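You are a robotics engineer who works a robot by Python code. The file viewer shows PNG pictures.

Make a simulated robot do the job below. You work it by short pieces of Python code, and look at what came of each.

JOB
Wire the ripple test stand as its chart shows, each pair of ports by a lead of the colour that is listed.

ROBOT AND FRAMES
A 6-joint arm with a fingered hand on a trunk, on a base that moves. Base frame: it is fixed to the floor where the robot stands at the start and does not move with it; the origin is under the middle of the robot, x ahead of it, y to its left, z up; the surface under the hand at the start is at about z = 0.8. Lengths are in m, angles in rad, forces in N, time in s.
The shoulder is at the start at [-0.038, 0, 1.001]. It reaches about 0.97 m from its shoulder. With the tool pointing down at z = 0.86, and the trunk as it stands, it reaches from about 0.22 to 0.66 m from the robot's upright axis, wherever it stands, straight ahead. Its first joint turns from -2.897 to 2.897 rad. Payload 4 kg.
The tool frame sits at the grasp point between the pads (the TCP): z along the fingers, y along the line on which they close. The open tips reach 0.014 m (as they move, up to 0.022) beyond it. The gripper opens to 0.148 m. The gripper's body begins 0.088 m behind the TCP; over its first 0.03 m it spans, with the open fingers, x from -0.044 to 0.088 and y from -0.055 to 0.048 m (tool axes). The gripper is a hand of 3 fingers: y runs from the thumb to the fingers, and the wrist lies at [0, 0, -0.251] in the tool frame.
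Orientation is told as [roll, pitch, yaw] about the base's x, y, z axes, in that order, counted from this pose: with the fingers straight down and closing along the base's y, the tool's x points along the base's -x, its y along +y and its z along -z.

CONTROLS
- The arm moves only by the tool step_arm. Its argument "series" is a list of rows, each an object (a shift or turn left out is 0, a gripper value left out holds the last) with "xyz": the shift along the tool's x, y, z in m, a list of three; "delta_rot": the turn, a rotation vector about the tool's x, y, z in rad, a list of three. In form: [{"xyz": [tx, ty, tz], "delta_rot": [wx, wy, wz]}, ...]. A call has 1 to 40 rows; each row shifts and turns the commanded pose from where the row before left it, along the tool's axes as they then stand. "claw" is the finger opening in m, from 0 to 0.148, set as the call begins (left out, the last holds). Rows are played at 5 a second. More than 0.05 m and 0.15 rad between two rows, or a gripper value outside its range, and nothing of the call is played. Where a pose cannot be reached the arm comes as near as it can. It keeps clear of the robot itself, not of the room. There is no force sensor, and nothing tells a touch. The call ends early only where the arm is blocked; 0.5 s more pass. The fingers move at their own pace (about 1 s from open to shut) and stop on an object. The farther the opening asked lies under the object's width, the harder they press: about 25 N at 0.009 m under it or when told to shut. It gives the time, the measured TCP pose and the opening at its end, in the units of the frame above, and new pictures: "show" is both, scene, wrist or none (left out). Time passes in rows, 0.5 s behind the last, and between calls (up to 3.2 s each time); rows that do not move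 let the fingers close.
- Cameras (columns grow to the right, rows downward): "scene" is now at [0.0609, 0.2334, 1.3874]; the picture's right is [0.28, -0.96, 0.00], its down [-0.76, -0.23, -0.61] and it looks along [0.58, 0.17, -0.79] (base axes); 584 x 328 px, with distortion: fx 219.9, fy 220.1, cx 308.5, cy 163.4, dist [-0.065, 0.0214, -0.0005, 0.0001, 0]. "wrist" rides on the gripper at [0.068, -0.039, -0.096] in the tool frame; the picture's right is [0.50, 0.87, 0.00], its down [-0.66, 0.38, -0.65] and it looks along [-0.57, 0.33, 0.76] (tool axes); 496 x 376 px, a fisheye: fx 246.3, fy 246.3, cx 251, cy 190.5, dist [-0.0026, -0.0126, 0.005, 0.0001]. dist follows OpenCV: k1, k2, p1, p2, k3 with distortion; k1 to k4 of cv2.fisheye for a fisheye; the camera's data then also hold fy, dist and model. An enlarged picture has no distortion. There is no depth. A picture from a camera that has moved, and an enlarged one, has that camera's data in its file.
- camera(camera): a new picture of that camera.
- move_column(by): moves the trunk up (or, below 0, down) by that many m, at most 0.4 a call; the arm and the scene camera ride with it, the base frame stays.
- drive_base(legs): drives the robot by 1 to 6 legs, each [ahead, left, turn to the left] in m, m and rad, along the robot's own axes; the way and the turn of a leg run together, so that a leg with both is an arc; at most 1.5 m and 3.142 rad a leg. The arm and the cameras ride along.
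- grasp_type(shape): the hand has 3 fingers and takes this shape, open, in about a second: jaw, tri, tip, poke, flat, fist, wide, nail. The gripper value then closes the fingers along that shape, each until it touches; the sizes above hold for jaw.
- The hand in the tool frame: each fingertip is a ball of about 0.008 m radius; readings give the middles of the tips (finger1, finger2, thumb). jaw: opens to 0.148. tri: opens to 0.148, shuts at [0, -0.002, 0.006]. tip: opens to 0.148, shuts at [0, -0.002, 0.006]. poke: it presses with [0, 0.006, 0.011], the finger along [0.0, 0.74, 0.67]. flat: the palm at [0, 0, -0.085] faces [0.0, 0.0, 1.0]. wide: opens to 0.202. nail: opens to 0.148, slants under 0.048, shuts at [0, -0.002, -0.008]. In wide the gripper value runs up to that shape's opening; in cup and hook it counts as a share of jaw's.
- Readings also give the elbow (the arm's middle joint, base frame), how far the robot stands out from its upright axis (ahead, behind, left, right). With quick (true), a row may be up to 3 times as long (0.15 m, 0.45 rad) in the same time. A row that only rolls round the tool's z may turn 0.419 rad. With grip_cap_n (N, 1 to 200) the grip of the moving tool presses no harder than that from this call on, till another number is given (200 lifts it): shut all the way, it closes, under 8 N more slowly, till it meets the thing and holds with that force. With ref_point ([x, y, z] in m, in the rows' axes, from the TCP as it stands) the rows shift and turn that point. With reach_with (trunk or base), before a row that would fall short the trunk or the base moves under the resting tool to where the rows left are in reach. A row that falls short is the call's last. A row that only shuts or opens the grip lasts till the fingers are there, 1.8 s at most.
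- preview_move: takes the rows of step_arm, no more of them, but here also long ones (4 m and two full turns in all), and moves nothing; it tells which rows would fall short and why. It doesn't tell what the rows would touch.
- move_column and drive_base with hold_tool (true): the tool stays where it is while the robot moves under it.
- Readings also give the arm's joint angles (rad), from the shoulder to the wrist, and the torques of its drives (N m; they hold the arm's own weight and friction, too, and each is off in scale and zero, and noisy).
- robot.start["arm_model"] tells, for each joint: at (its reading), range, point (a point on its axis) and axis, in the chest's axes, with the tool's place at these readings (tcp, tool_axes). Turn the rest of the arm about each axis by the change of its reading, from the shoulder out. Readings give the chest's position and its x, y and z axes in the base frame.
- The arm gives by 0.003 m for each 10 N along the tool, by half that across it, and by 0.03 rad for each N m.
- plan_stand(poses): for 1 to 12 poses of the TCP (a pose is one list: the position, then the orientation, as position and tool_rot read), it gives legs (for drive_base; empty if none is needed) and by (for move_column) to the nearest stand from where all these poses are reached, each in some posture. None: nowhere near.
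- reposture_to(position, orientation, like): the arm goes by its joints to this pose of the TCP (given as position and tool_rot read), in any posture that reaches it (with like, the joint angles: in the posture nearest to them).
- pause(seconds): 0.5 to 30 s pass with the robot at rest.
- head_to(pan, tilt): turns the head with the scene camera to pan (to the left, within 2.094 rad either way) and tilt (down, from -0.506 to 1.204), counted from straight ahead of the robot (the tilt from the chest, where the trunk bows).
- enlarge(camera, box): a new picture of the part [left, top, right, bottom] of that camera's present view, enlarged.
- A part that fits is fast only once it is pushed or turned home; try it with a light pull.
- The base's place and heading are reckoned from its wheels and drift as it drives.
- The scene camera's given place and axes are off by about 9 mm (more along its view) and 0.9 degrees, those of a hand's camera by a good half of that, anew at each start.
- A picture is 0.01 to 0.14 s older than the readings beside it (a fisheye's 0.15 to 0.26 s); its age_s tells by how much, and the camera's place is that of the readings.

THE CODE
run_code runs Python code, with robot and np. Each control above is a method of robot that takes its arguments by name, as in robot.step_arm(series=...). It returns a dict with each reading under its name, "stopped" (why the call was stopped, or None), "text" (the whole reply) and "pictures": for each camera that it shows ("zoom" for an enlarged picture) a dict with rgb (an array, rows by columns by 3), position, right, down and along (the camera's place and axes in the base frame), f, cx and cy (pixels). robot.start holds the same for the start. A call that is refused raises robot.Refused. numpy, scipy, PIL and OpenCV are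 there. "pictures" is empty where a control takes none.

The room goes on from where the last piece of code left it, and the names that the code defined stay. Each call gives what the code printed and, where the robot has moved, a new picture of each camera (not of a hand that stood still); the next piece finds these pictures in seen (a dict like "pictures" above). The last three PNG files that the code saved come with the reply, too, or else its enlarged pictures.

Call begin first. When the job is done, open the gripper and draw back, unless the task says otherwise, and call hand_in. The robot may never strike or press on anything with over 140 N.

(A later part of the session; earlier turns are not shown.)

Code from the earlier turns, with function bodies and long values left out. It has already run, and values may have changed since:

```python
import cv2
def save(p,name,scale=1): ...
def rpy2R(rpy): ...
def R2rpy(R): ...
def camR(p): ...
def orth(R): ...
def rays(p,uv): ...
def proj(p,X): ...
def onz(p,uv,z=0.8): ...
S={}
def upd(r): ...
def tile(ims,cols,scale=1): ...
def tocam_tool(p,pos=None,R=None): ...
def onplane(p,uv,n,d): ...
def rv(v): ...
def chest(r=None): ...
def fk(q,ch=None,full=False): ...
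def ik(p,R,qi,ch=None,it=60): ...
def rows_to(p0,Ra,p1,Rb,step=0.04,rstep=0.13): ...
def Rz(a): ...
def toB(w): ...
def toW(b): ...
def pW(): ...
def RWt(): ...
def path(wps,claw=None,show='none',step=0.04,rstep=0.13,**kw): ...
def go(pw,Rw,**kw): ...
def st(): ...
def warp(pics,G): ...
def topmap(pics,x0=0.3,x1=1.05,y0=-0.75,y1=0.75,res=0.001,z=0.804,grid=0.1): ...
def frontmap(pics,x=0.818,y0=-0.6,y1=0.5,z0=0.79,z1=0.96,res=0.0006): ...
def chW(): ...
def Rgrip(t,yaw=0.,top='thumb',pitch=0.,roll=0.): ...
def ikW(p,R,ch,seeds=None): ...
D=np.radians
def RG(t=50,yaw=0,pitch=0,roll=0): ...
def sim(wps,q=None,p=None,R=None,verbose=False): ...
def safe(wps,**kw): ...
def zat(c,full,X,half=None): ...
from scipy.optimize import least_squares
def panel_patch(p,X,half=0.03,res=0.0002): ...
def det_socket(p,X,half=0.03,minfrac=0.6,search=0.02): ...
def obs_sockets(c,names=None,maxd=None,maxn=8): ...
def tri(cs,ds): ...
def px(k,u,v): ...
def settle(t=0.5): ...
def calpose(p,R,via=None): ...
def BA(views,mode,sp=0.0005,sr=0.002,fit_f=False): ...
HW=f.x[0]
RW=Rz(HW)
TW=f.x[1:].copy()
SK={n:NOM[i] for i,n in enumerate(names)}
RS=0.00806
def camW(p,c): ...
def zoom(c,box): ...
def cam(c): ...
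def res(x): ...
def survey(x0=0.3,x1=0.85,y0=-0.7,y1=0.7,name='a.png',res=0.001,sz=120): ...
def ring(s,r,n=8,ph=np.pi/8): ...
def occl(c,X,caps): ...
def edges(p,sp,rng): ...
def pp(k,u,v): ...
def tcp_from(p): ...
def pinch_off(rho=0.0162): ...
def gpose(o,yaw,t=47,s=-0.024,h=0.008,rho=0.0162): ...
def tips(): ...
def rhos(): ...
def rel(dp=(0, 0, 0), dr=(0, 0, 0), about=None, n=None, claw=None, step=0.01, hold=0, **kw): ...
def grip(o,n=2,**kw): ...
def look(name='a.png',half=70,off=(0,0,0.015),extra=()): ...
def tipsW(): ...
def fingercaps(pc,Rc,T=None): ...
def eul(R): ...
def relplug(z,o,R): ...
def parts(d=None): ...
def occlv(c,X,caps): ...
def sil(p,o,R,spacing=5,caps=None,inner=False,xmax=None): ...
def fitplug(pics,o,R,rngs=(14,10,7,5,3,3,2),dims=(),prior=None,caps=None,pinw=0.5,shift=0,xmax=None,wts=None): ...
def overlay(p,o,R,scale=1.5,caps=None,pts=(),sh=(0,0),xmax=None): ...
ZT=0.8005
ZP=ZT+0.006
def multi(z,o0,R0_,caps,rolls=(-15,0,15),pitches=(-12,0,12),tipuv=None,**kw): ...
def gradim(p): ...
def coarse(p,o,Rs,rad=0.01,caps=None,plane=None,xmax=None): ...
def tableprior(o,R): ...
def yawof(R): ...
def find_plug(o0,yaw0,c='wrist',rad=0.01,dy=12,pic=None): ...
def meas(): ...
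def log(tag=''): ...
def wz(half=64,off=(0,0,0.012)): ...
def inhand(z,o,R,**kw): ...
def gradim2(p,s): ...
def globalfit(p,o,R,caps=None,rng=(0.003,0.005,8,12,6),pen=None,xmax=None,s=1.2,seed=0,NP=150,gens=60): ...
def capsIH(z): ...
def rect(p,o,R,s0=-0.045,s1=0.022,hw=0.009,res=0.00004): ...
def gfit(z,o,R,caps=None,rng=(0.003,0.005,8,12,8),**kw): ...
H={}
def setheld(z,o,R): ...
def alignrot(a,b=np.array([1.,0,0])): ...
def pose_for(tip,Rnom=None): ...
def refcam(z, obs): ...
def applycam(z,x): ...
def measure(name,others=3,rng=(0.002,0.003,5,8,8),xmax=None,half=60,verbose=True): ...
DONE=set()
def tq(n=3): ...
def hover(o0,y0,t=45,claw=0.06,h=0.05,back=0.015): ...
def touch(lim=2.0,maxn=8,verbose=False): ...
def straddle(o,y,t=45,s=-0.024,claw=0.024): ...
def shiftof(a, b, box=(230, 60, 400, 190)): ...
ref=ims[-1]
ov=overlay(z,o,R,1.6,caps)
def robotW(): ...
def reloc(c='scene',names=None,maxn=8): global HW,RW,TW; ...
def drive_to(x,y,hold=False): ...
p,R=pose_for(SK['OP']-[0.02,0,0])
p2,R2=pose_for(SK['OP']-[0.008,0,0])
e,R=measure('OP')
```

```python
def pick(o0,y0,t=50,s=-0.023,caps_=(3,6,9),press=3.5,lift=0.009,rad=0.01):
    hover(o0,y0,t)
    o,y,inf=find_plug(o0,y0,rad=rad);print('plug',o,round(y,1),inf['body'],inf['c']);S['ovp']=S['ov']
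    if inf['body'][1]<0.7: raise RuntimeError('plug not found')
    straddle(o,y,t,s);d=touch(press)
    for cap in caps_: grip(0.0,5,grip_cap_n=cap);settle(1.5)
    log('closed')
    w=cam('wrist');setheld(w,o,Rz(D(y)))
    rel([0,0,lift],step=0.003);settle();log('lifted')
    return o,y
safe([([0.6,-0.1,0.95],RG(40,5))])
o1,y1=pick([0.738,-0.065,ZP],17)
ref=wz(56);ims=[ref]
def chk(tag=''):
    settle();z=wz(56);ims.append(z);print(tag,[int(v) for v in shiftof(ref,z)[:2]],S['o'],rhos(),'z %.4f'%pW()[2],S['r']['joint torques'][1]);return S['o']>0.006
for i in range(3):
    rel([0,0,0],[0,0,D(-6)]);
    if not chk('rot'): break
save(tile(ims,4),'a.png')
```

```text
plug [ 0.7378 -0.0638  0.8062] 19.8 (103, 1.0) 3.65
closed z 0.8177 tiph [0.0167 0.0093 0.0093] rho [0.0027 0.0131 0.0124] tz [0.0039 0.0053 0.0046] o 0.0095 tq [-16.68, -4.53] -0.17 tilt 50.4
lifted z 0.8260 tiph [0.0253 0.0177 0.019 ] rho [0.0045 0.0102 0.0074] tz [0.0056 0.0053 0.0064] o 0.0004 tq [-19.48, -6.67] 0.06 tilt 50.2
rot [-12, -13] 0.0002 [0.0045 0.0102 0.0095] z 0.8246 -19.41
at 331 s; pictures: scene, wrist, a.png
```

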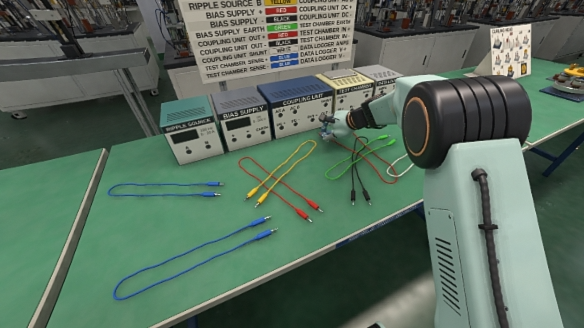

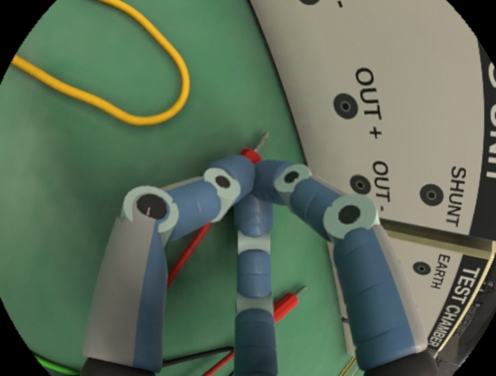

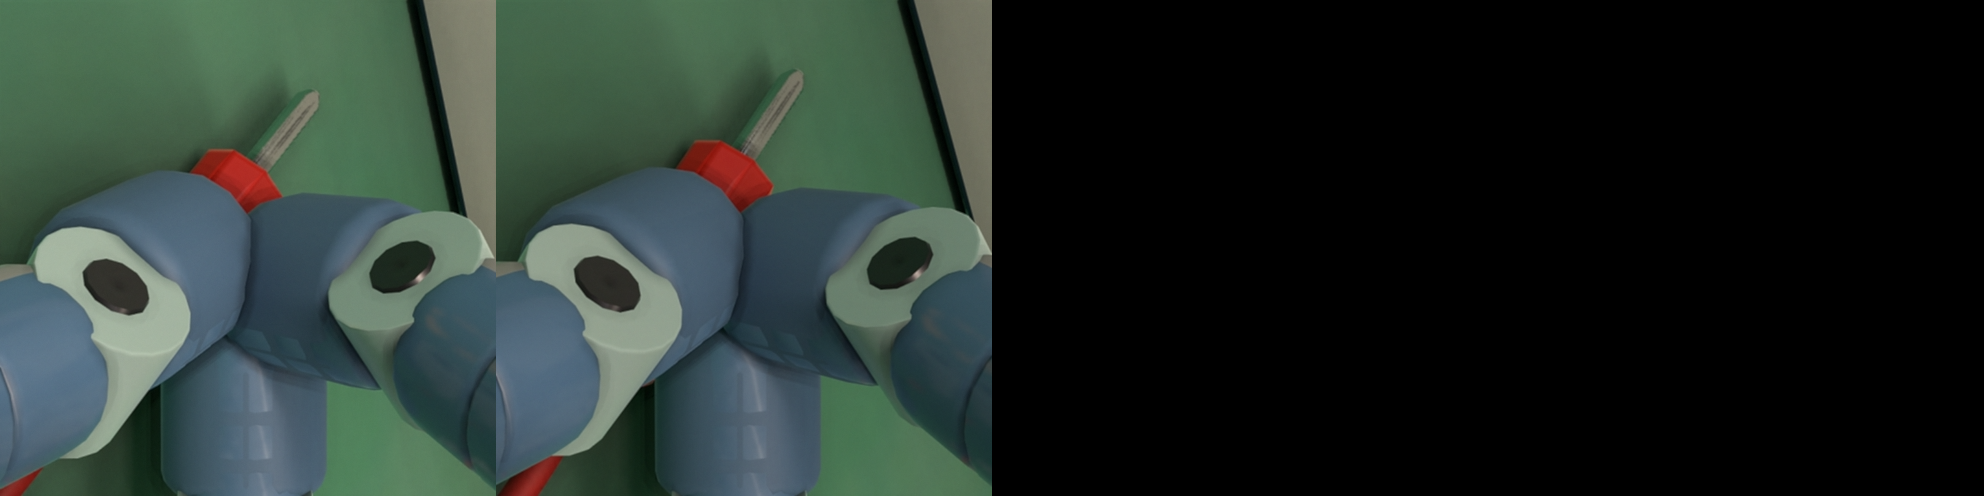

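```python
grip(0.03,grip_cap_n=200);rel([-0.01,0,0.025]);
def pick2(o0,y0,t=50,s=-0.023,first=0.0155,cap=5,press=3.5,lift=0.009,rad=0.01):
    hover(o0,y0,t)
    o,y,inf=find_plug(o0,y0,rad=rad);print('plug',o,round(y,1),inf['body'],inf['c']);S['ovp']=S['ov']
    if inf['body'][1]<0.7: raise RuntimeError('plug not found')
    straddle(o,y,t,s);d=touch(press);log('touch')
    grip(first,5,grip_cap_n=cap);settle(1);log('first')
    grip(0.0,5,grip_cap_n=cap);settle(3);log('closed')
    w=cam('wrist');setheld(w,o,Rz(D(y)))
    rel([0,0,lift],step=0.003);settle();log('lifted')
    return o,y
o1,y1=pick2([0.738,-0.064,ZP],19)
ref=wz(56);ims=[ref]
settle(4);chk('wait')
for i in range(2):
    rel([0,0,0],[0,0,D(-8)]);
    if not chk('rot'): break
save(tile(ims,4),'a.png')
```

```text
plug [ 0.7376 -0.0634  0.8063] 18.6 (91, 0.99) 3.68
touch z 0.8187 tiph [0.0272 0.007  0.0084] rho [0.0171 0.0178 0.0169] tz [0.0063 0.0063 0.0048] o 0.0205 tq [-15.26, -4.67] -0.76 tilt 50.1
first z 0.8188 tiph [0.0268 0.0092 0.0089] rho [0.0147 0.0153 0.0139] tz [0.0043 0.0059 0.0062] o 0.0155 tq [-17.7, -5.22] -0.18 tilt 49.9
closed z 0.8184 tiph [0.0211 0.0107 0.0091] rho [0.007  0.0127 0.0127] tz [0.0033 0.0048 0.0052] o 0.0147 tq [-17.81, -5.69] -0.17 tilt 49.9
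lifted z 0.8255 tiph [0.03   0.0156 0.0162] rho [0.0102 0.014  0.0137] tz [0.0043 0.0058 0.0054] o 0.0154 tq [-19.85, -7.16] -0.03 tilt 49.9
wait [4, 1] 0.0158 [0.0102 0.0141 0.0137] z 0.8253 -19.92
rot [-4, -5] 0.0153 [0.0102 0.015  0.0137] z 0.8256 -19.12
rot [-2, -8] 0.0158 [0.0102 0.0143 0.0137] z 0.8255 -18.59
at 355 s; pictures: scene, wrist, a.png
```

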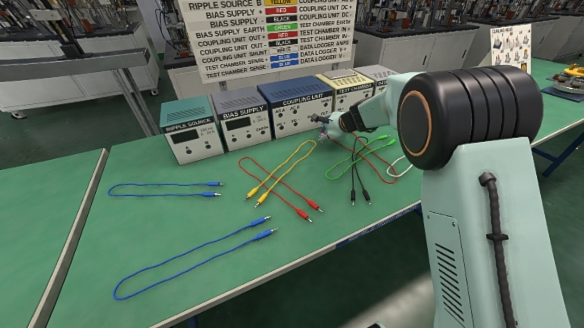

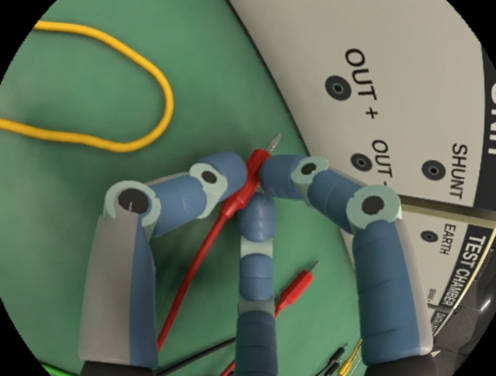

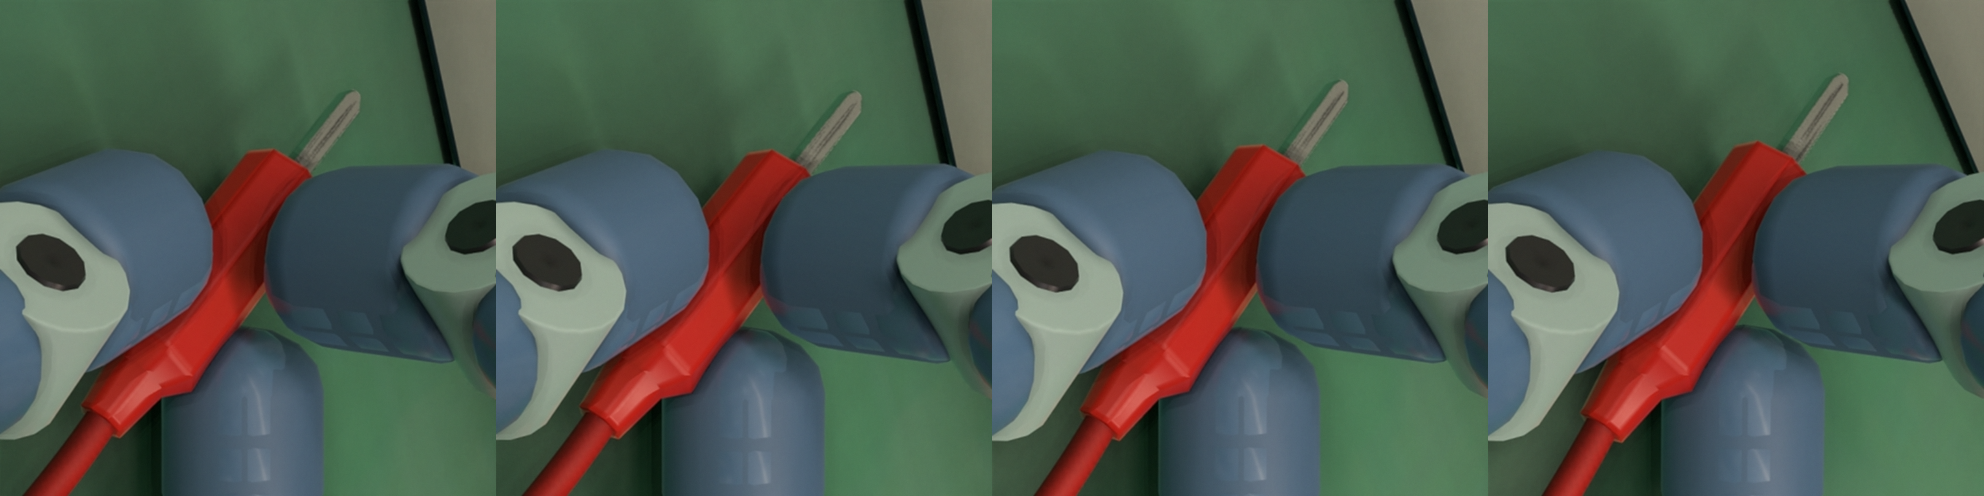

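```python
ims=[]
for i in range(6):
    rel([0,0,0.005],step=0.003)
    if not chk('up'): break
save(tile(ims,3),'a.png',0.9)
```

```text
up [0, -6] 0.0158 [0.0102 0.0143 0.0137] z 0.8303 -18.92
up [-2, -3] 0.0158 [0.0102 0.0143 0.0137] z 0.8369 -18.85
up [-2, -1] 0.0158 [0.0102 0.0143 0.0137] z 0.8416 -18.71
up [-161, -21] 0.0157 [0.0102 0.0116 0.0115] z 0.8443 -18.78
up [-172, -14] 0.0001 [0.0079 0.007  0.0053] z 0.8500 -18.72
at 362 s; pictures: scene, wrist, a.png
```

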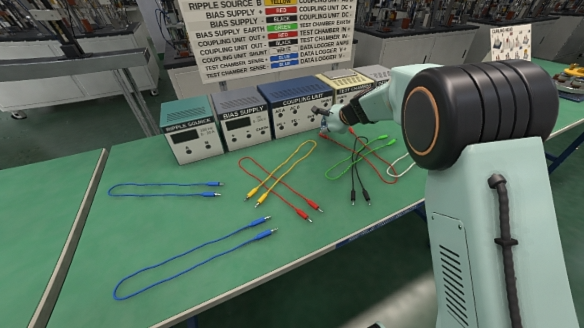

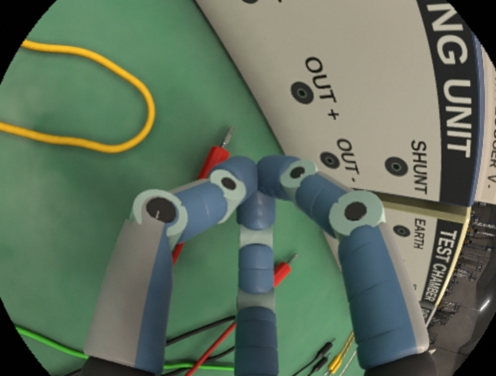

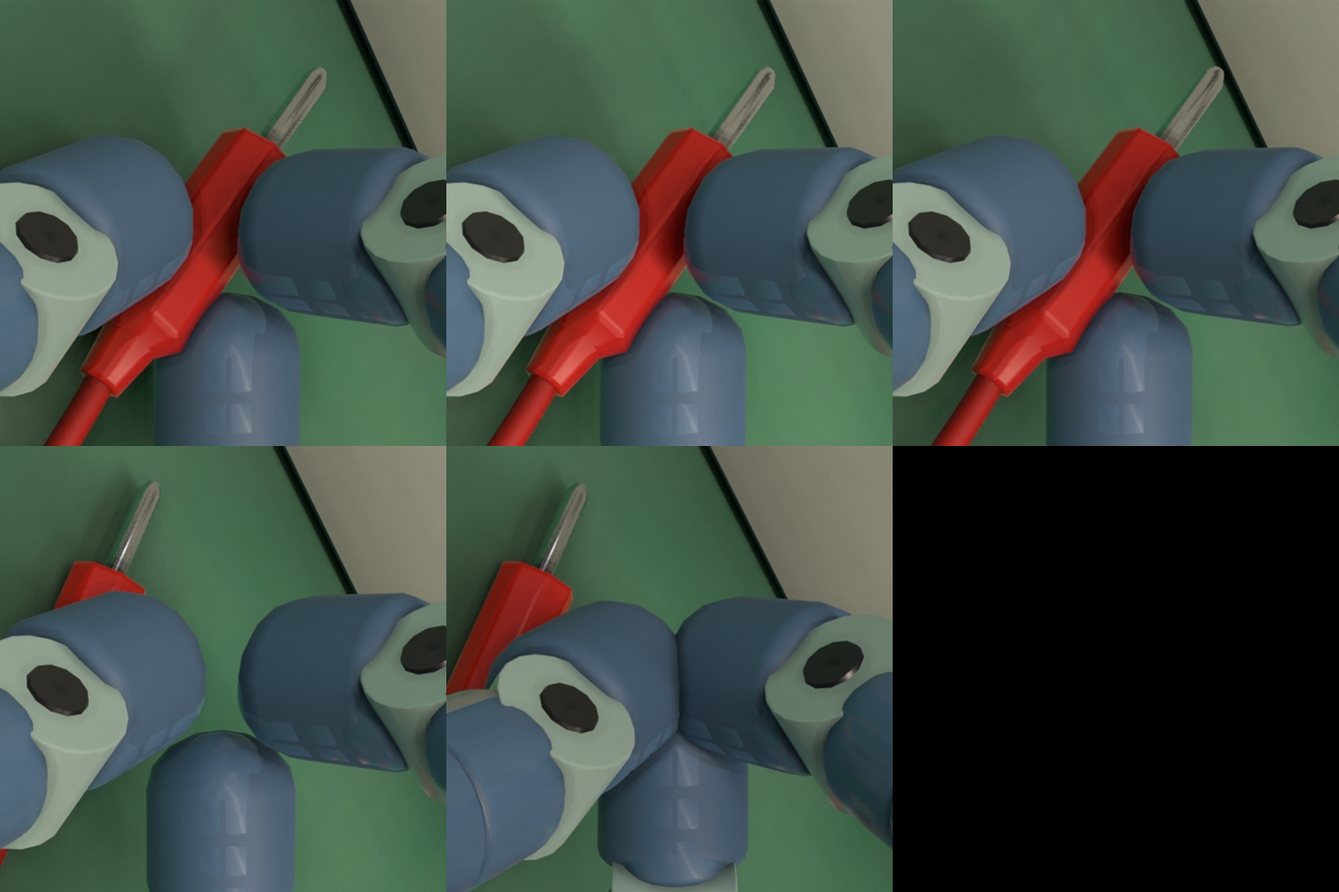

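```python
def RA(t=0,yaw=0,roll=0):
    t=D(t);M=np.array([[np.cos(t),0,np.sin(t)],[0,-1,0],[np.sin(t),0,-np.cos(t)]]).T
    return Rz(D(yaw))@rv([D(roll),0,0])@M@Rz(-np.pi/3)
EA=np.array([0.5,0.866,0]);EO=np.array([-0.866,0.5,0])
def apose(o,yaw,h=0.008,s=-0.015,lat=0.004):
    R=RA(0,yaw);P=np.array(o,float)+s*Rz(D(yaw))[:,0];P[2]=ZT+h
    return P-R@(lat*EO+[0,0,0.006]),R
grip(0.04,grip_cap_n=200)
ob=np.array([0.465,0.24,ZP])
p,R=apose(ob,-90,h=0.06)
safe([([0.66,-0.06,0.92],RG(40,0)),([0.52,0.1,0.95],RA(10,-30)),(p,R)],claw=0.06);settle();st()
o1,y1,inf=find_plug(ob,-90);print(o1,y1,inf);save(S['ov'],'a.png')
upd(robot.head_to(pan=0.0,tilt=0.85));
```

```text
W [0.4695 0.2553 0.8668] q [-0.316  0.103  0.     1.628 -0.082  1.183  2.429] o 0.0597 err [0.0008 0.0054]
[0.464  0.241  0.8064] -88.18082505686445 {'body': (105, 0.92), 'tip': (17, 0.29), 'rel': (26, 0.88), 'in': (88, 0.36), 'pin': (41, 1.0), 'score': 0.715, 'c': np.float64(3.77)}
at 369 s; pictures: scene, wrist, a.png
```

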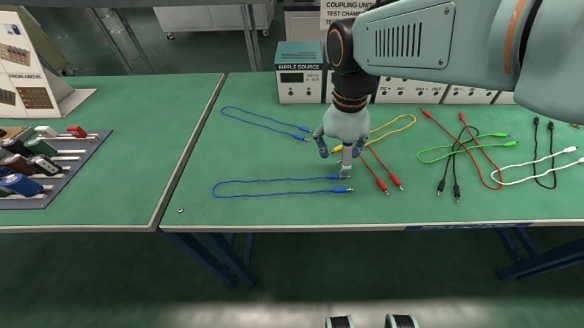

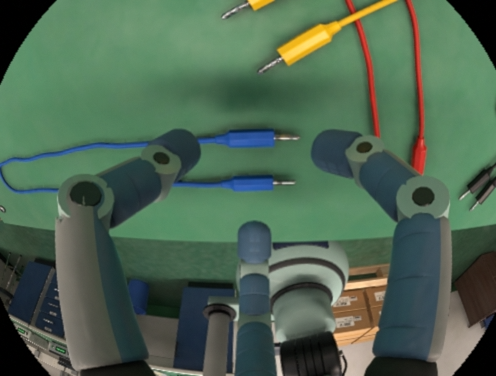

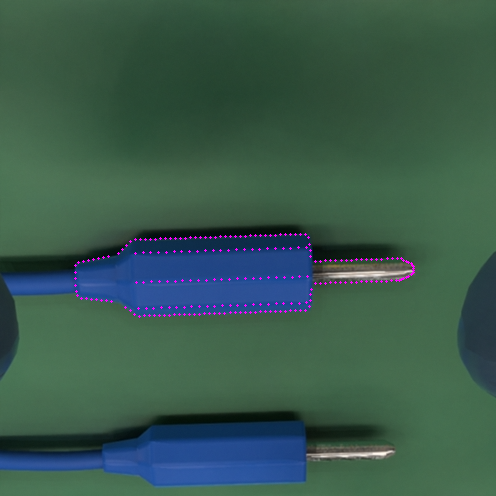

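```python
p,R=apose(o1,y1,h=0.028,lat=0.0045);go(p,R,claw=0.03,step=0.015);settle()
p,R=apose(o1,y1,h=0.012,lat=0.0045);go(p,R,step=0.006);settle()
pc,Rc=meas();d=p-pc;d[2]=0;rel(d+[0,0,-0.001]);print(touch(1.3,verbose=True));log('touch')
ims=[wz(70,(0,0,0.008))]
grip(0.0,5,grip_cap_n=8);settle(2);log('closed');print(tips());ims.append(wz(70,(0,0,0.008)))
rel([0,0,0.009],step=0.003);settle();log('lift');ims.append(wz(70,(0,0,0.008)))
save(tile(ims,3),'a.png')
```

```text
dt 0.22
  dt 0.07
  dt -0.08
  dt 1.2
  dt 1.55
1.5549999999999997
touch z 0.8147 tiph [0.009  0.008  0.0094] rho [0.023  0.0224 0.0227] tz [0.0052 0.0063 0.0046] o 0.0322 tq [-12.77, -5.1] -0.31 tilt 0.4
closed z 0.8136 tiph [0.0093 0.0093 0.0087] rho [0.012  0.0152 0.0143] tz [0.0037 0.0039 0.0043] o 0.0221 tq [-13.39, -5.63] -0.05 tilt 0.5
[[ 0.011   0.0048  0.0037]
 [-0.0127  0.0083  0.0039]
 [ 0.0005 -0.0143  0.0043]]
lift z 0.8221 tiph [0.0183 0.0181 0.0179] rho [0.0106 0.0129 0.011 ] tz [0.0032 0.0035 0.0036] o 0.0183 tq [-14.2, -6.63] -0.12 tilt 0.3
at 381 s; pictures: scene, wrist, a.png
```

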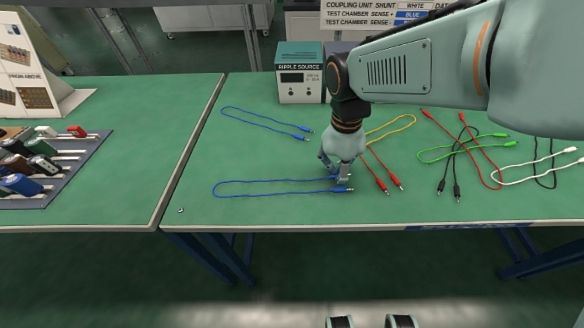

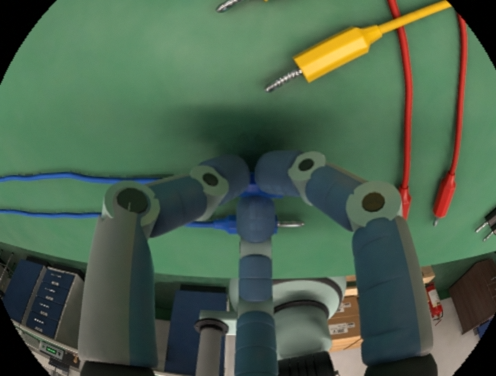

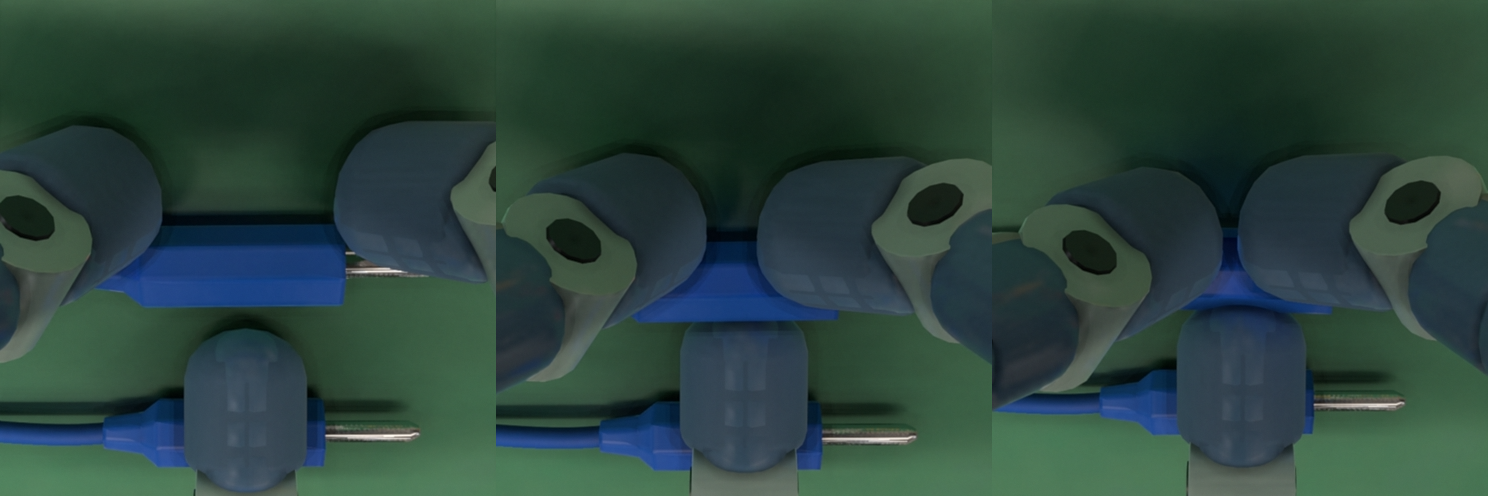

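```python
ims=[]
def chk2(tag=''):
    settle();ims.append(wz(70,(0,0,0.008)));log(tag)
chk2('rest')
rel([0.02,0,0],step=0.005);chk2('side')
rel([0,-0.02,0],step=0.005);chk2('fwd')
rel([-0.02,0.0,0.005],step=0.005);chk2('back')
save(tile(ims,4),'a.png')
```

```text
rest z 0.8220 tiph [0.0183 0.0181 0.0169] rho [0.0106 0.0129 0.0118] tz [0.0032 0.0035 0.0045] o 0.0167 tq [-14.31, -6.57] -0.12 tilt 0.3
side z 0.8214 tiph [0.0177 0.0174 0.0163] rho [0.0106 0.0129 0.0118] tz [0.0032 0.0035 0.0045] o 0.0167 tq [-15.68, -6.32] -0.18 tilt 0.2
fwd z 0.8212 tiph [0.0175 0.0158 0.0161] rho [0.0106 0.0128 0.0118] tz [0.0032 0.005  0.0045] o 0.0169 tq [-14.62, -6.38] -0.15 tilt 0.3
back z 0.8259 tiph [0.0222 0.0215 0.0208] rho [0.0106 0.0136 0.0118] tz [0.0032 0.004  0.0045] o 0.0168 tq [-13.87, -6.51] -0.1 tilt 0.5
at 387 s; pictures: scene, wrist, a.png
```

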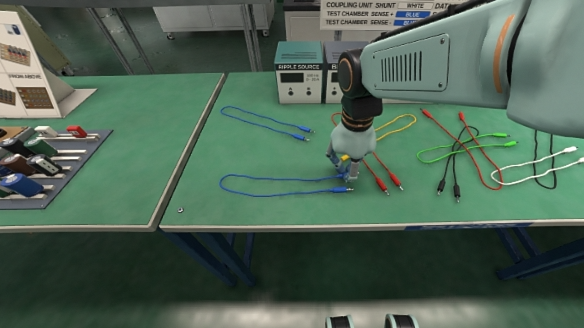

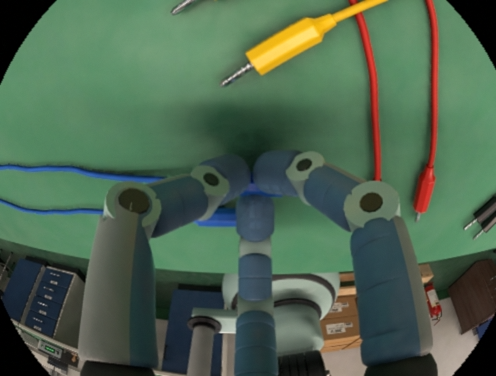

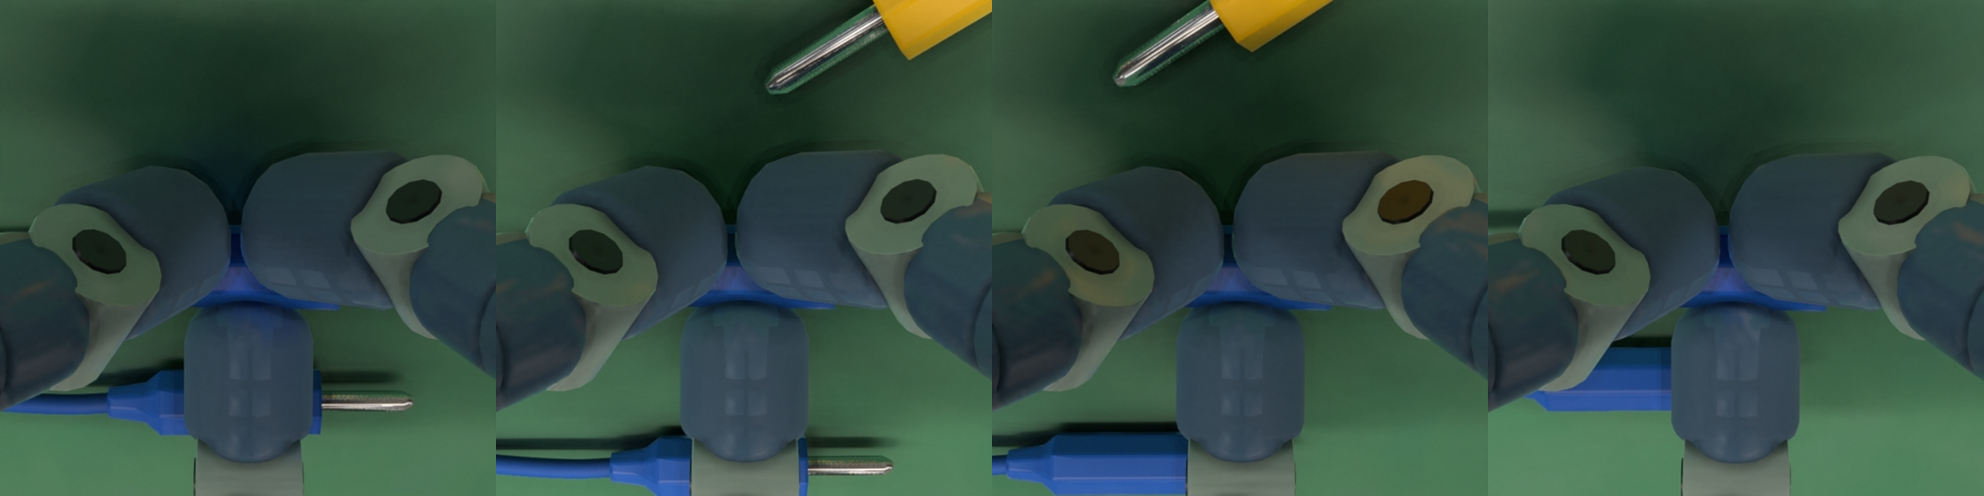

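```python
def drawtips(z,scale=2.5,col=(255,255,0)):
    pc,Rc=meas();im=cv2.resize(z['rgb'],None,fx=scale,fy=scale,interpolation=cv2.INTER_CUBIC)
    for T in tips():
        X=pc+Rc@T;d=X-z['position'];d/=np.linalg.norm(d);u=np.cross(d,[0,0,1]);u/=np.linalg.norm(u);v=np.cross(d,u)
        for a in np.arange(0,6.28,0.2): cv2.circle(im,tuple(((proj(z,X+0.008*(u*np.cos(a)+v*np.sin(a)))[0]+.5)*scale).astype(int).tolist()),1,col,-1)
    return im
s=cam('scene');za=zat('scene',s,pW());A=drawtips(za)
rel([0,0,-0.009],step=0.003);settle();log('down')
grip(0.035,grip_cap_n=200);print(touch(1.3));log('open')
s=cam('scene');zb=zat('scene',s,pW());B=drawtips(zb)
save(np.concatenate([A[150:650,400:1060],B[150:650,400:1060]],1),'a.png',1.4)
```

```text
down z 0.8186 tiph [0.0149 0.0142 0.0148] rho [0.0106 0.0136 0.0125] tz [0.0032 0.004  0.0032] o 0.0168 tq [-13.53, -6.15] -0.17 tilt 0.3
1.745000000000001
open z 0.8153 tiph [0.0098 0.0102 0.0084] rho [0.0244 0.0242 0.0251] tz [0.005  0.0047 0.0063] o 0.0346 tq [-12.68, -5.56] -0.21 tilt 0.2
at 392 s; pictures: scene, wrist, a.png
```

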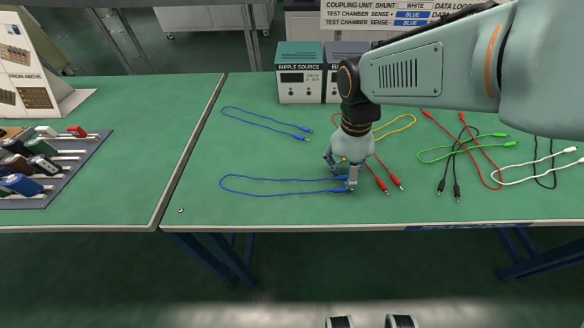

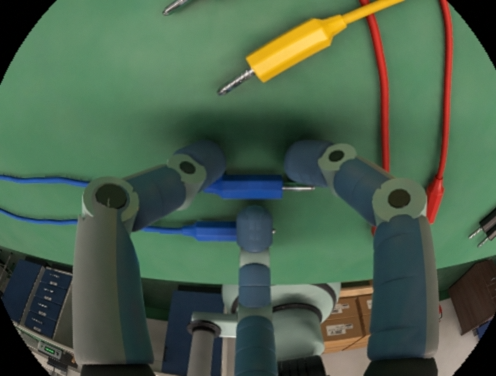

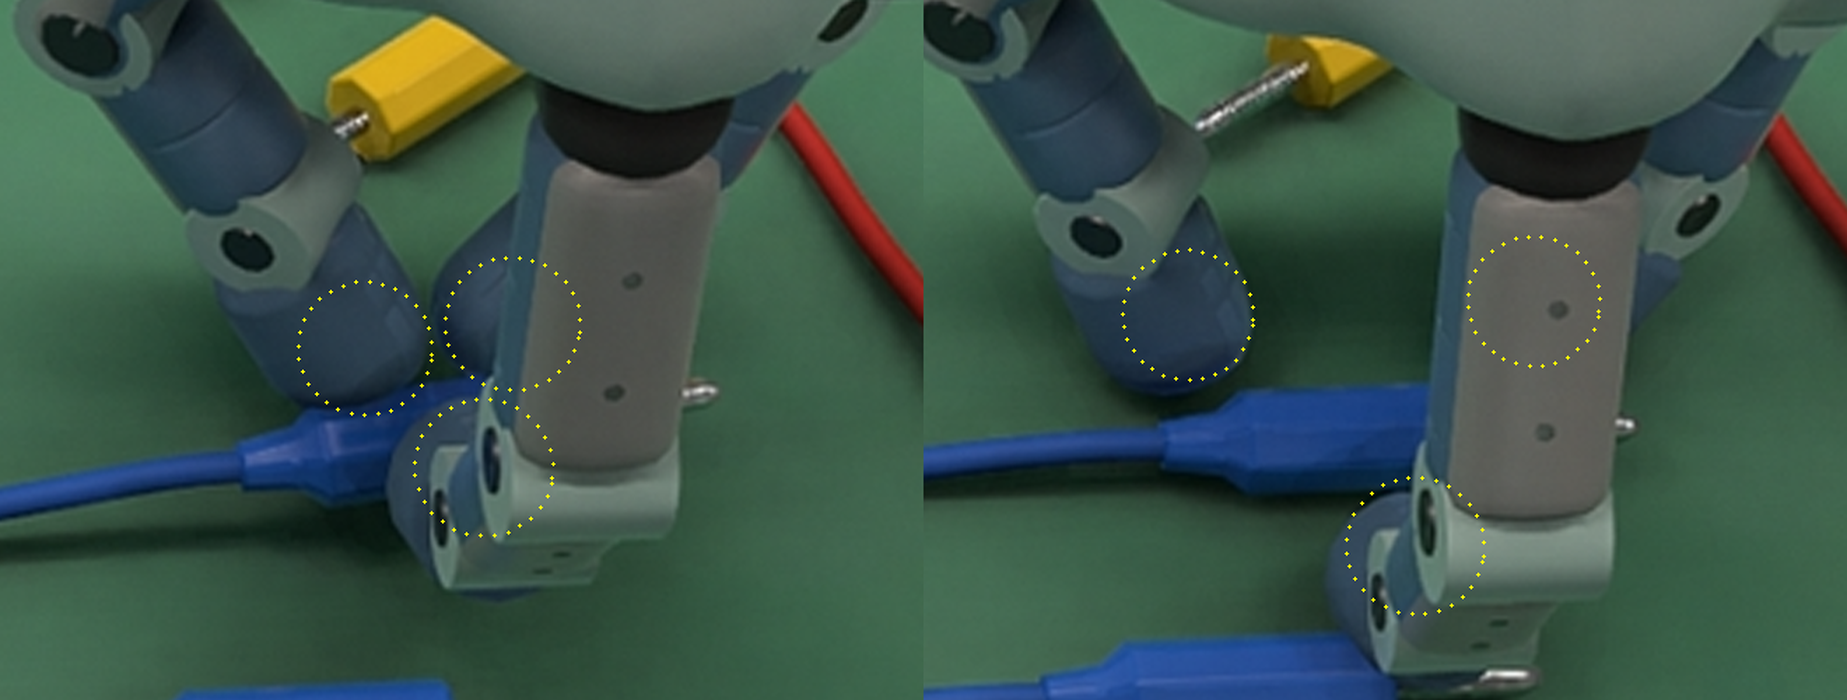

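```python
rel([0,0,0.045],step=0.015);upd(robot.grasp_type(shape='nail'));grip(0.06);settle()
o1,y1,inf=find_plug([0.464,0.221],-88);print(o1,y1,inf['body'])
def npose(o,yaw,z=0.004,s=-0.015,lat=0.0045):
    R=RA(0,yaw);P=np.array(o,float)+s*Rz(D(yaw))[:,0];P[2]=ZT+z
    return P-R@(lat*EO),R
p,R=npose(o1,y1,z=0.025);go(p,R,claw=0.032,step=0.015);settle()
p,R=npose(o1,y1,z=0.009);go(p,R,step=0.006);settle()
pc,Rc=meas();d=p-pc;d[2]=0;rel(d+[0,0,-0.001]);print(touch(1.3,maxn=10,verbose=True));log('touch')
ims=[wz(75,(0,0,0.0))]
grip(0.0,5,grip_cap_n=5);settle(2);log('closed');print(tips());ims.append(wz(75,(0,0,0.0)))
rel([0,0,0.009],step=0.003);settle();log('lift');ims.append(wz(75,(0,0,0.0)))
s=cam('scene');za=zat('scene',s,pW())
save(tile(ims,3),'a.png');save(drawtips(za)[150:650,400:1060],'b.png',1.4)
```

```text
[0.463  0.2232 0.8064] -87.6750374773888 (103, 0.83)
  dt 0.13
  dt 0.53
  dt -0.41
  dt 0.3
  dt 0.36
  dt 1.32
1.3249999999999993
touch z 0.8028 tiph [0.0098 0.0107 0.0108] rho [0.0231 0.0232 0.024 ] tz [-0.0077 -0.0084 -0.0084] o 0.0316 tq [-12.96, -6.08] -0.33 tilt 0.4
closed z 0.8018 tiph [0.01   0.0088 0.0109] rho [0.0106 0.0172 0.0138] tz [-0.0087 -0.0075 -0.0095] o 0.0141 tq [-14.08, -6.41] -0.33 tilt 0.4
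[[ 0.0101  0.0032 -0.0087]
 [-0.0148  0.0087 -0.0075]
 [-0.0001 -0.0138 -0.0095]]
lift z 0.8103 tiph [0.0184 0.0172 0.0193] rho [0.0106 0.0172 0.0138] tz [-0.0087 -0.0075 -0.0095] o 0.0138 tq [-14.13, -6.3] -0.16 tilt 0.2
at 409 s; pictures: scene, wrist, a.png, b.png
```

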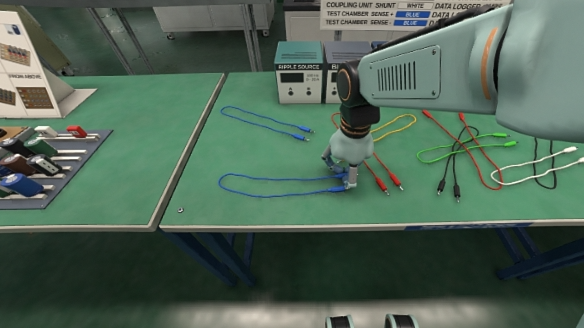

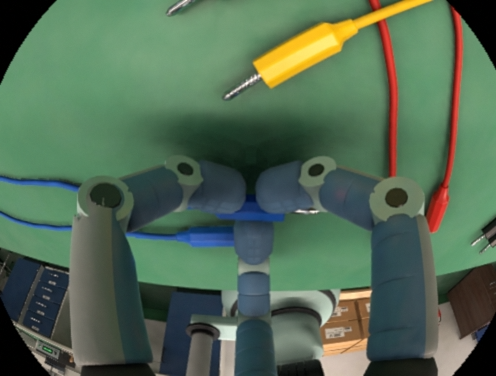

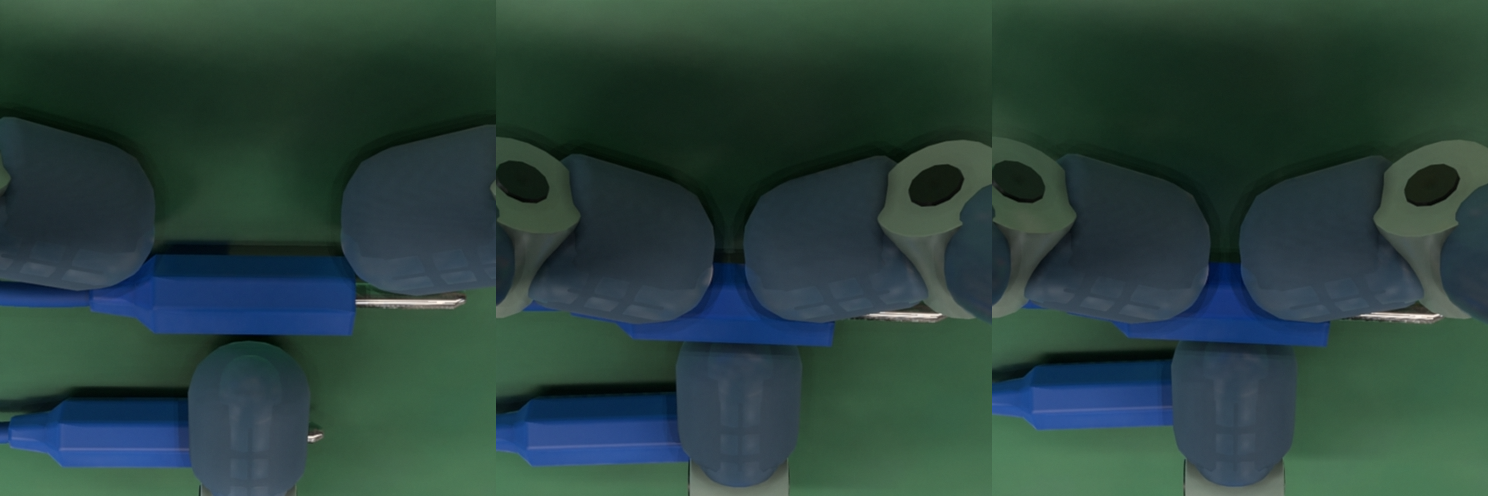

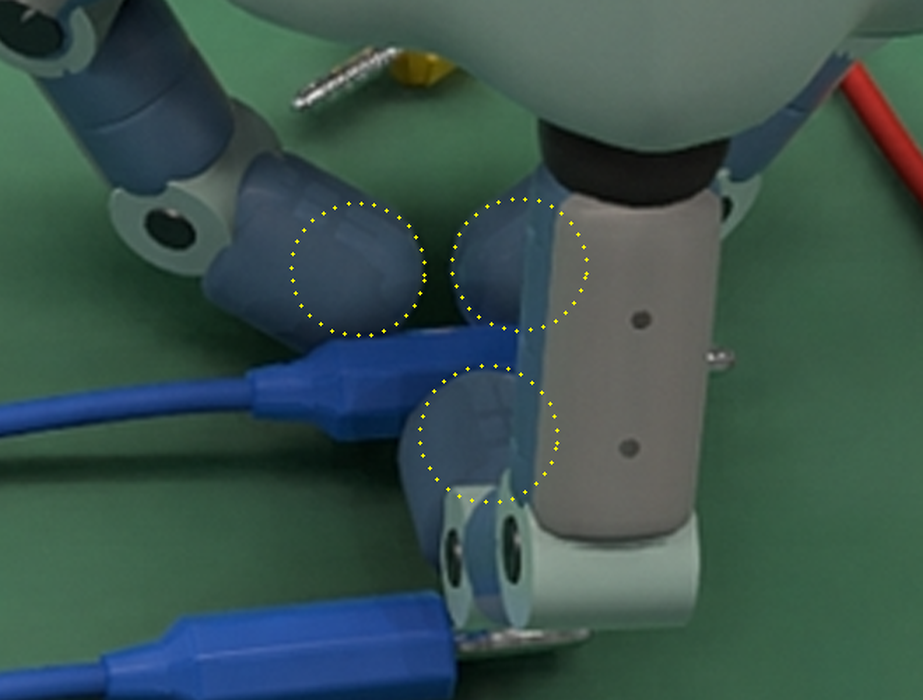

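```python
rel([0.004,0.018,0],step=0.005);settle();log('moved')
rel([0,0,-0.007],step=0.003);settle();log('down')
grip(0.03,3,grip_cap_n=200);rel([0,0,0.04],step=0.01);upd(robot.grasp_type(shape='jaw'));grip(0.06);settle()
oa,ya,inf=find_plug([0.467,0.241],-88);print(oa,ya,inf['body']);A=S['ov']
ob,yb,inf=find_plug([0.423,0.24],-88);print(ob,yb,inf['body'])
save(tile([A,S['ov']],2),'a.png')
for t in (45,50):
    p,R=gpose(oa,ya,t=t,h=0.05);print(sim([(p,R)],verbose=True)[0])
```

```text
moved z 0.8108 tiph [0.0189 0.0177 0.0198] rho [0.0106 0.0172 0.0138] tz [-0.0087 -0.0075 -0.0095] o 0.0138 tq [-14.92, -6.32] -0.18 tilt 0.3
down z 0.8054 tiph [0.0136 0.0125 0.0133] rho [0.0106 0.0172 0.0142] tz [-0.0087 -0.0075 -0.0083] o 0.0139 tq [-12.42, -5.38] -0.28 tilt 0.3
[0.4649 0.2422 0.8064] -85.92674667802088 (104, 0.83)
[0.4257 0.2443 0.8065] -86.95807229245861 (103, 0.83)
sim ok False res 0.0 margins [ 2.1935  1.5859  0.8896  2.0994  0.3857 -0.4161] jump 0.1 qend [-0.6689  0.3693  0.      1.505  -0.763   1.6214  3.4181]
False
sim ok False res 0.0 margins [ 2.1733  1.5861  0.8896  2.048   0.3263 -0.4426] jump 0.1 qend [-0.689   0.4107  0.      1.4886 -0.8144  1.6808  3.4445]
False
at 419 s; pictures: scene, wrist, a.png
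```

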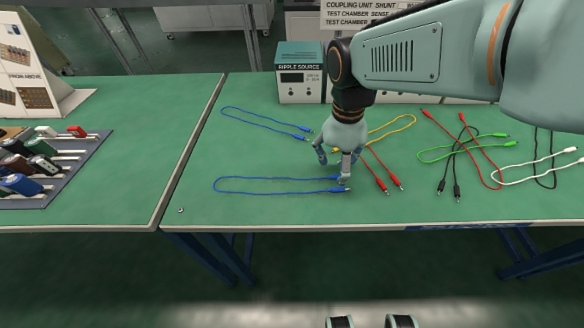

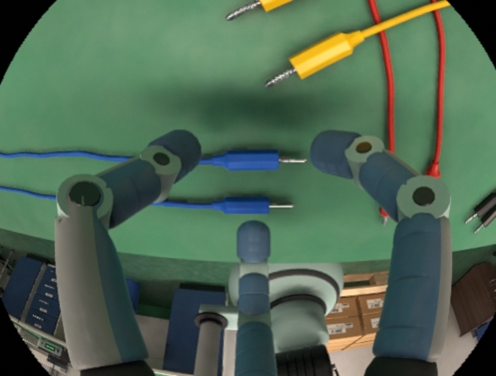

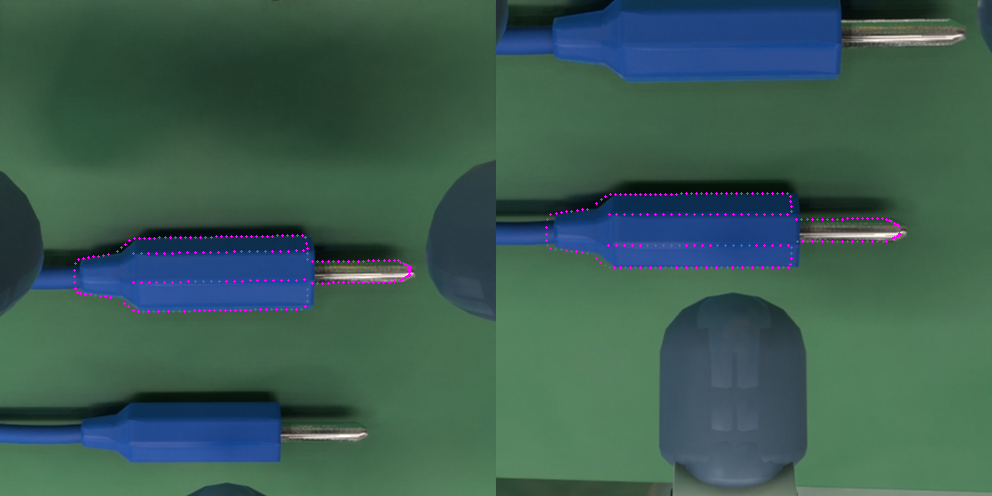

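```python
def tablepen(z0):
    return lambda o,R:((o[:,2]-z0)/0.002)**2*0.05+(R[:,2,0]/0.04)**2*0.05+(R[:,2,1]/0.1)**2*0.03
def find_plug(o0,yaw0,c='wrist',rad=0.01,dy=12,pic=None,z0=None):
    z0=ZP if z0 is None else z0
    o0=np.array([o0[0],o0[1],z0]);mid=o0-0.012*Rz(D(yaw0))[:,0];caps=None
    if pic is None:
        w=cam(c);dist=np.linalg.norm(mid-w['position'])
        z=zat(c,w,mid,max(45,246*(0.03+rad)/dist) if c=='wrist' else None)
    else: z=pic
    if c=='wrist': caps=fingercaps(*tcp_from(z))
    Rs=[(Rz(D(y)),mid+0.012*Rz(D(y))[:,0]) for y in yaw0+np.arange(-dy,dy+1,3)]
    o,R,sc=coarse(z,o0,Rs,rad,caps)
    o,R,sc=globalfit(z,o,R,caps,rng=(0.002,0.002,4,4,5),pen=tablepen(z0),NP=80,gens=40)
    d=o-z['position'];o2=z['position']+d*(z0-z['position'][2])/d[2]
    S['ov']=overlay(z,o,R,1,caps);S['z']=z
    return o2,yawof(R),dict(sc=round(sc,2),dz=round(1000*(o[2]-z0),1),pitch=round(eul(R)[1],1))
safe([([0.5,0.2,0.95],RA(0,-60)),([0.58,-0.05,0.95],RG(30,0))])
hover([0.716,-0.186,ZP],-8,50)
os_,ys_,inf=find_plug([0.718,-0.188],-10);print(os_,ys_,inf);A=S['ov']
hover([0.738,-0.062,ZP],8,50)
o1,y1,inf=find_plug([0.738,-0.062],8,rad=0.015);print(o1,y1,inf)
save(tile([A,S['ov']],2),'a.png')
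```

```text
[ 0.7234 -0.188   0.8065] -15.357865214217487 {'sc': np.float64(1.76), 'dz': np.float64(-0.6), 'pitch': np.float64(0.2)}
[ 0.7369 -0.0638  0.8065] 20.92566700848377 {'sc': np.float64(1.88), 'dz': np.float64(-0.6), 'pitch': np.float64(-0.0)}
at 425 s; pictures: scene, wrist, a.png
```

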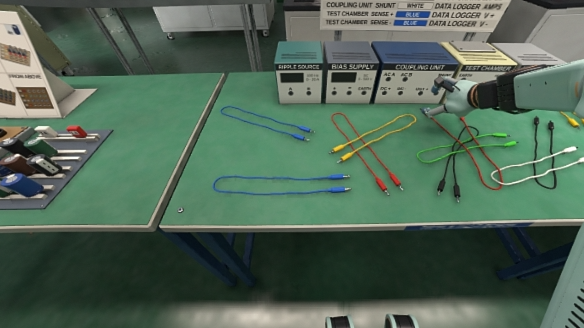

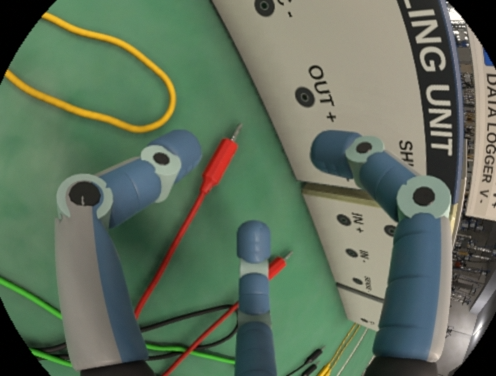

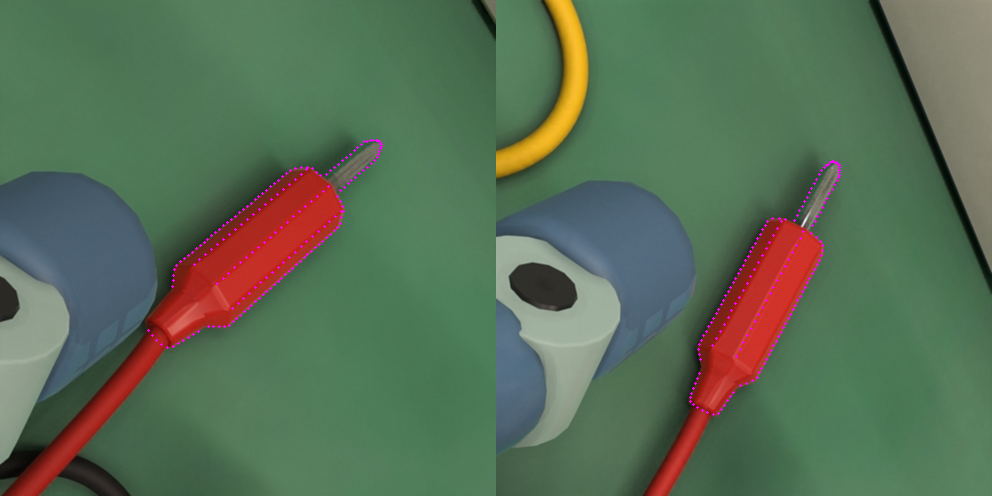

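```python
def weakpick(o,y,t=50,s=-0.023,first=0.0155,cap=5,press=3.0):
    straddle(o,y,t,s);d=touch(press)
    grip(first,5,grip_cap_n=cap);settle(0.5)
    grip(0.0,5,grip_cap_n=cap);settle(1.5);log('closed')
    w=cam('wrist');setheld(w,o,Rz(D(y)))
def held(rng=(0.003,0.004,8,10,8),half=58,verbose=True):
    z=wz(half);pc,Rc=tcp_from(z);caps=capsIH(z)
    o,R,sc=gfit(z,pc+Rc@H['o'],Rc@H['R'],caps,rng=rng)
    rp=relplug(z,o,R)
    if sc>0.8: setheld(z,o,R)
    S['ov']=overlay(z,o,R,1,caps);S['z']=z
    if verbose: print('held',o,np.round(eul(R),1),'sc %.2f'%sc,'side s,y,h',np.round(rp[1:].ravel()*1000,1),'top',np.round(rp[0]*1000,1),'o',S['o'])
    return o,R,sc
def pose_plug(o,yaw,pitch=0,Rnom=None):
    R=RWt() if Rnom is None else Rnom
    a=R@H['R'][:,0];R=Rz(D(yaw)-np.arctan2(a[1],a[0]))@R
    a=R@H['R'][:,0];R=rv(alignrot(a,Rz(D(yaw))@rv([0,D(pitch),0])[:,0]))@R
    return np.array(o)-R@H['o'],R
weakpick(o1,y1)
rel([0,0,0.010],step=0.002);settle();held();ims=[S['ov']]
ax=Rz(D(ys_))[:,0];tgt=os_-0.004*ax
p,R=pose_plug(tgt+[0.002,0.03,0.005],-10);safe([(p,R)],step=0.004,rstep=0.03);settle();held();ims.append(S['ov'])
rel([0,0,0.011],step=0.002);settle();o,R,sc=held();ims.append(S['ov'])
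if sc>0.8:
    p,R=pose_plug(tgt+[0,0,0.0155],ys_);safe([(p,R)],step=0.003,rstep=0.03);settle();held();ims.append(S['ov'])
save(tile(ims,4),'a.png')
```

```text
closed z 0.8176 tiph [0.0214 0.0085 0.0095] rho [0.0092 0.0138 0.0133] tz [0.0042 0.0055 0.0048] o 0.014 tq [-18.96, -6.02] -0.05 tilt 49.8
held [ 0.7385 -0.0654  0.8141] [-0.8 -0.7 21. ] sc 1.41 side s,y,h [-23.5 -10.1   4.3 -23.4  13.8   5.5] top [-14.1   2.7  17.2] o 0.0141
held [ 0.7223 -0.156   0.8121] [-2.   1.  -8.3] sc 1.50 side s,y,h [-23.7 -10.4   5.5 -23.5  13.7   5.8] top [-14.7   2.   17.3] o 0.0134
held [ 0.7225 -0.1555  0.8228] [-3.4 -1.  -7.4] sc 1.55 side s,y,h [-23.6 -10.5   5.2 -23.   13.5   6. ] top [-13.9   1.5  16.9] o 0.0134
held [ 0.72   -0.1867  0.8233] [ -3.1  -0.3 -15.3] sc 1.46 side s,y,h [-23.9 -10.3   5.5 -23.3  13.8   6.2] top [-14.2   1.8  17.2] o 0.0134
at 448 s; pictures: scene, wrist, a.png
```

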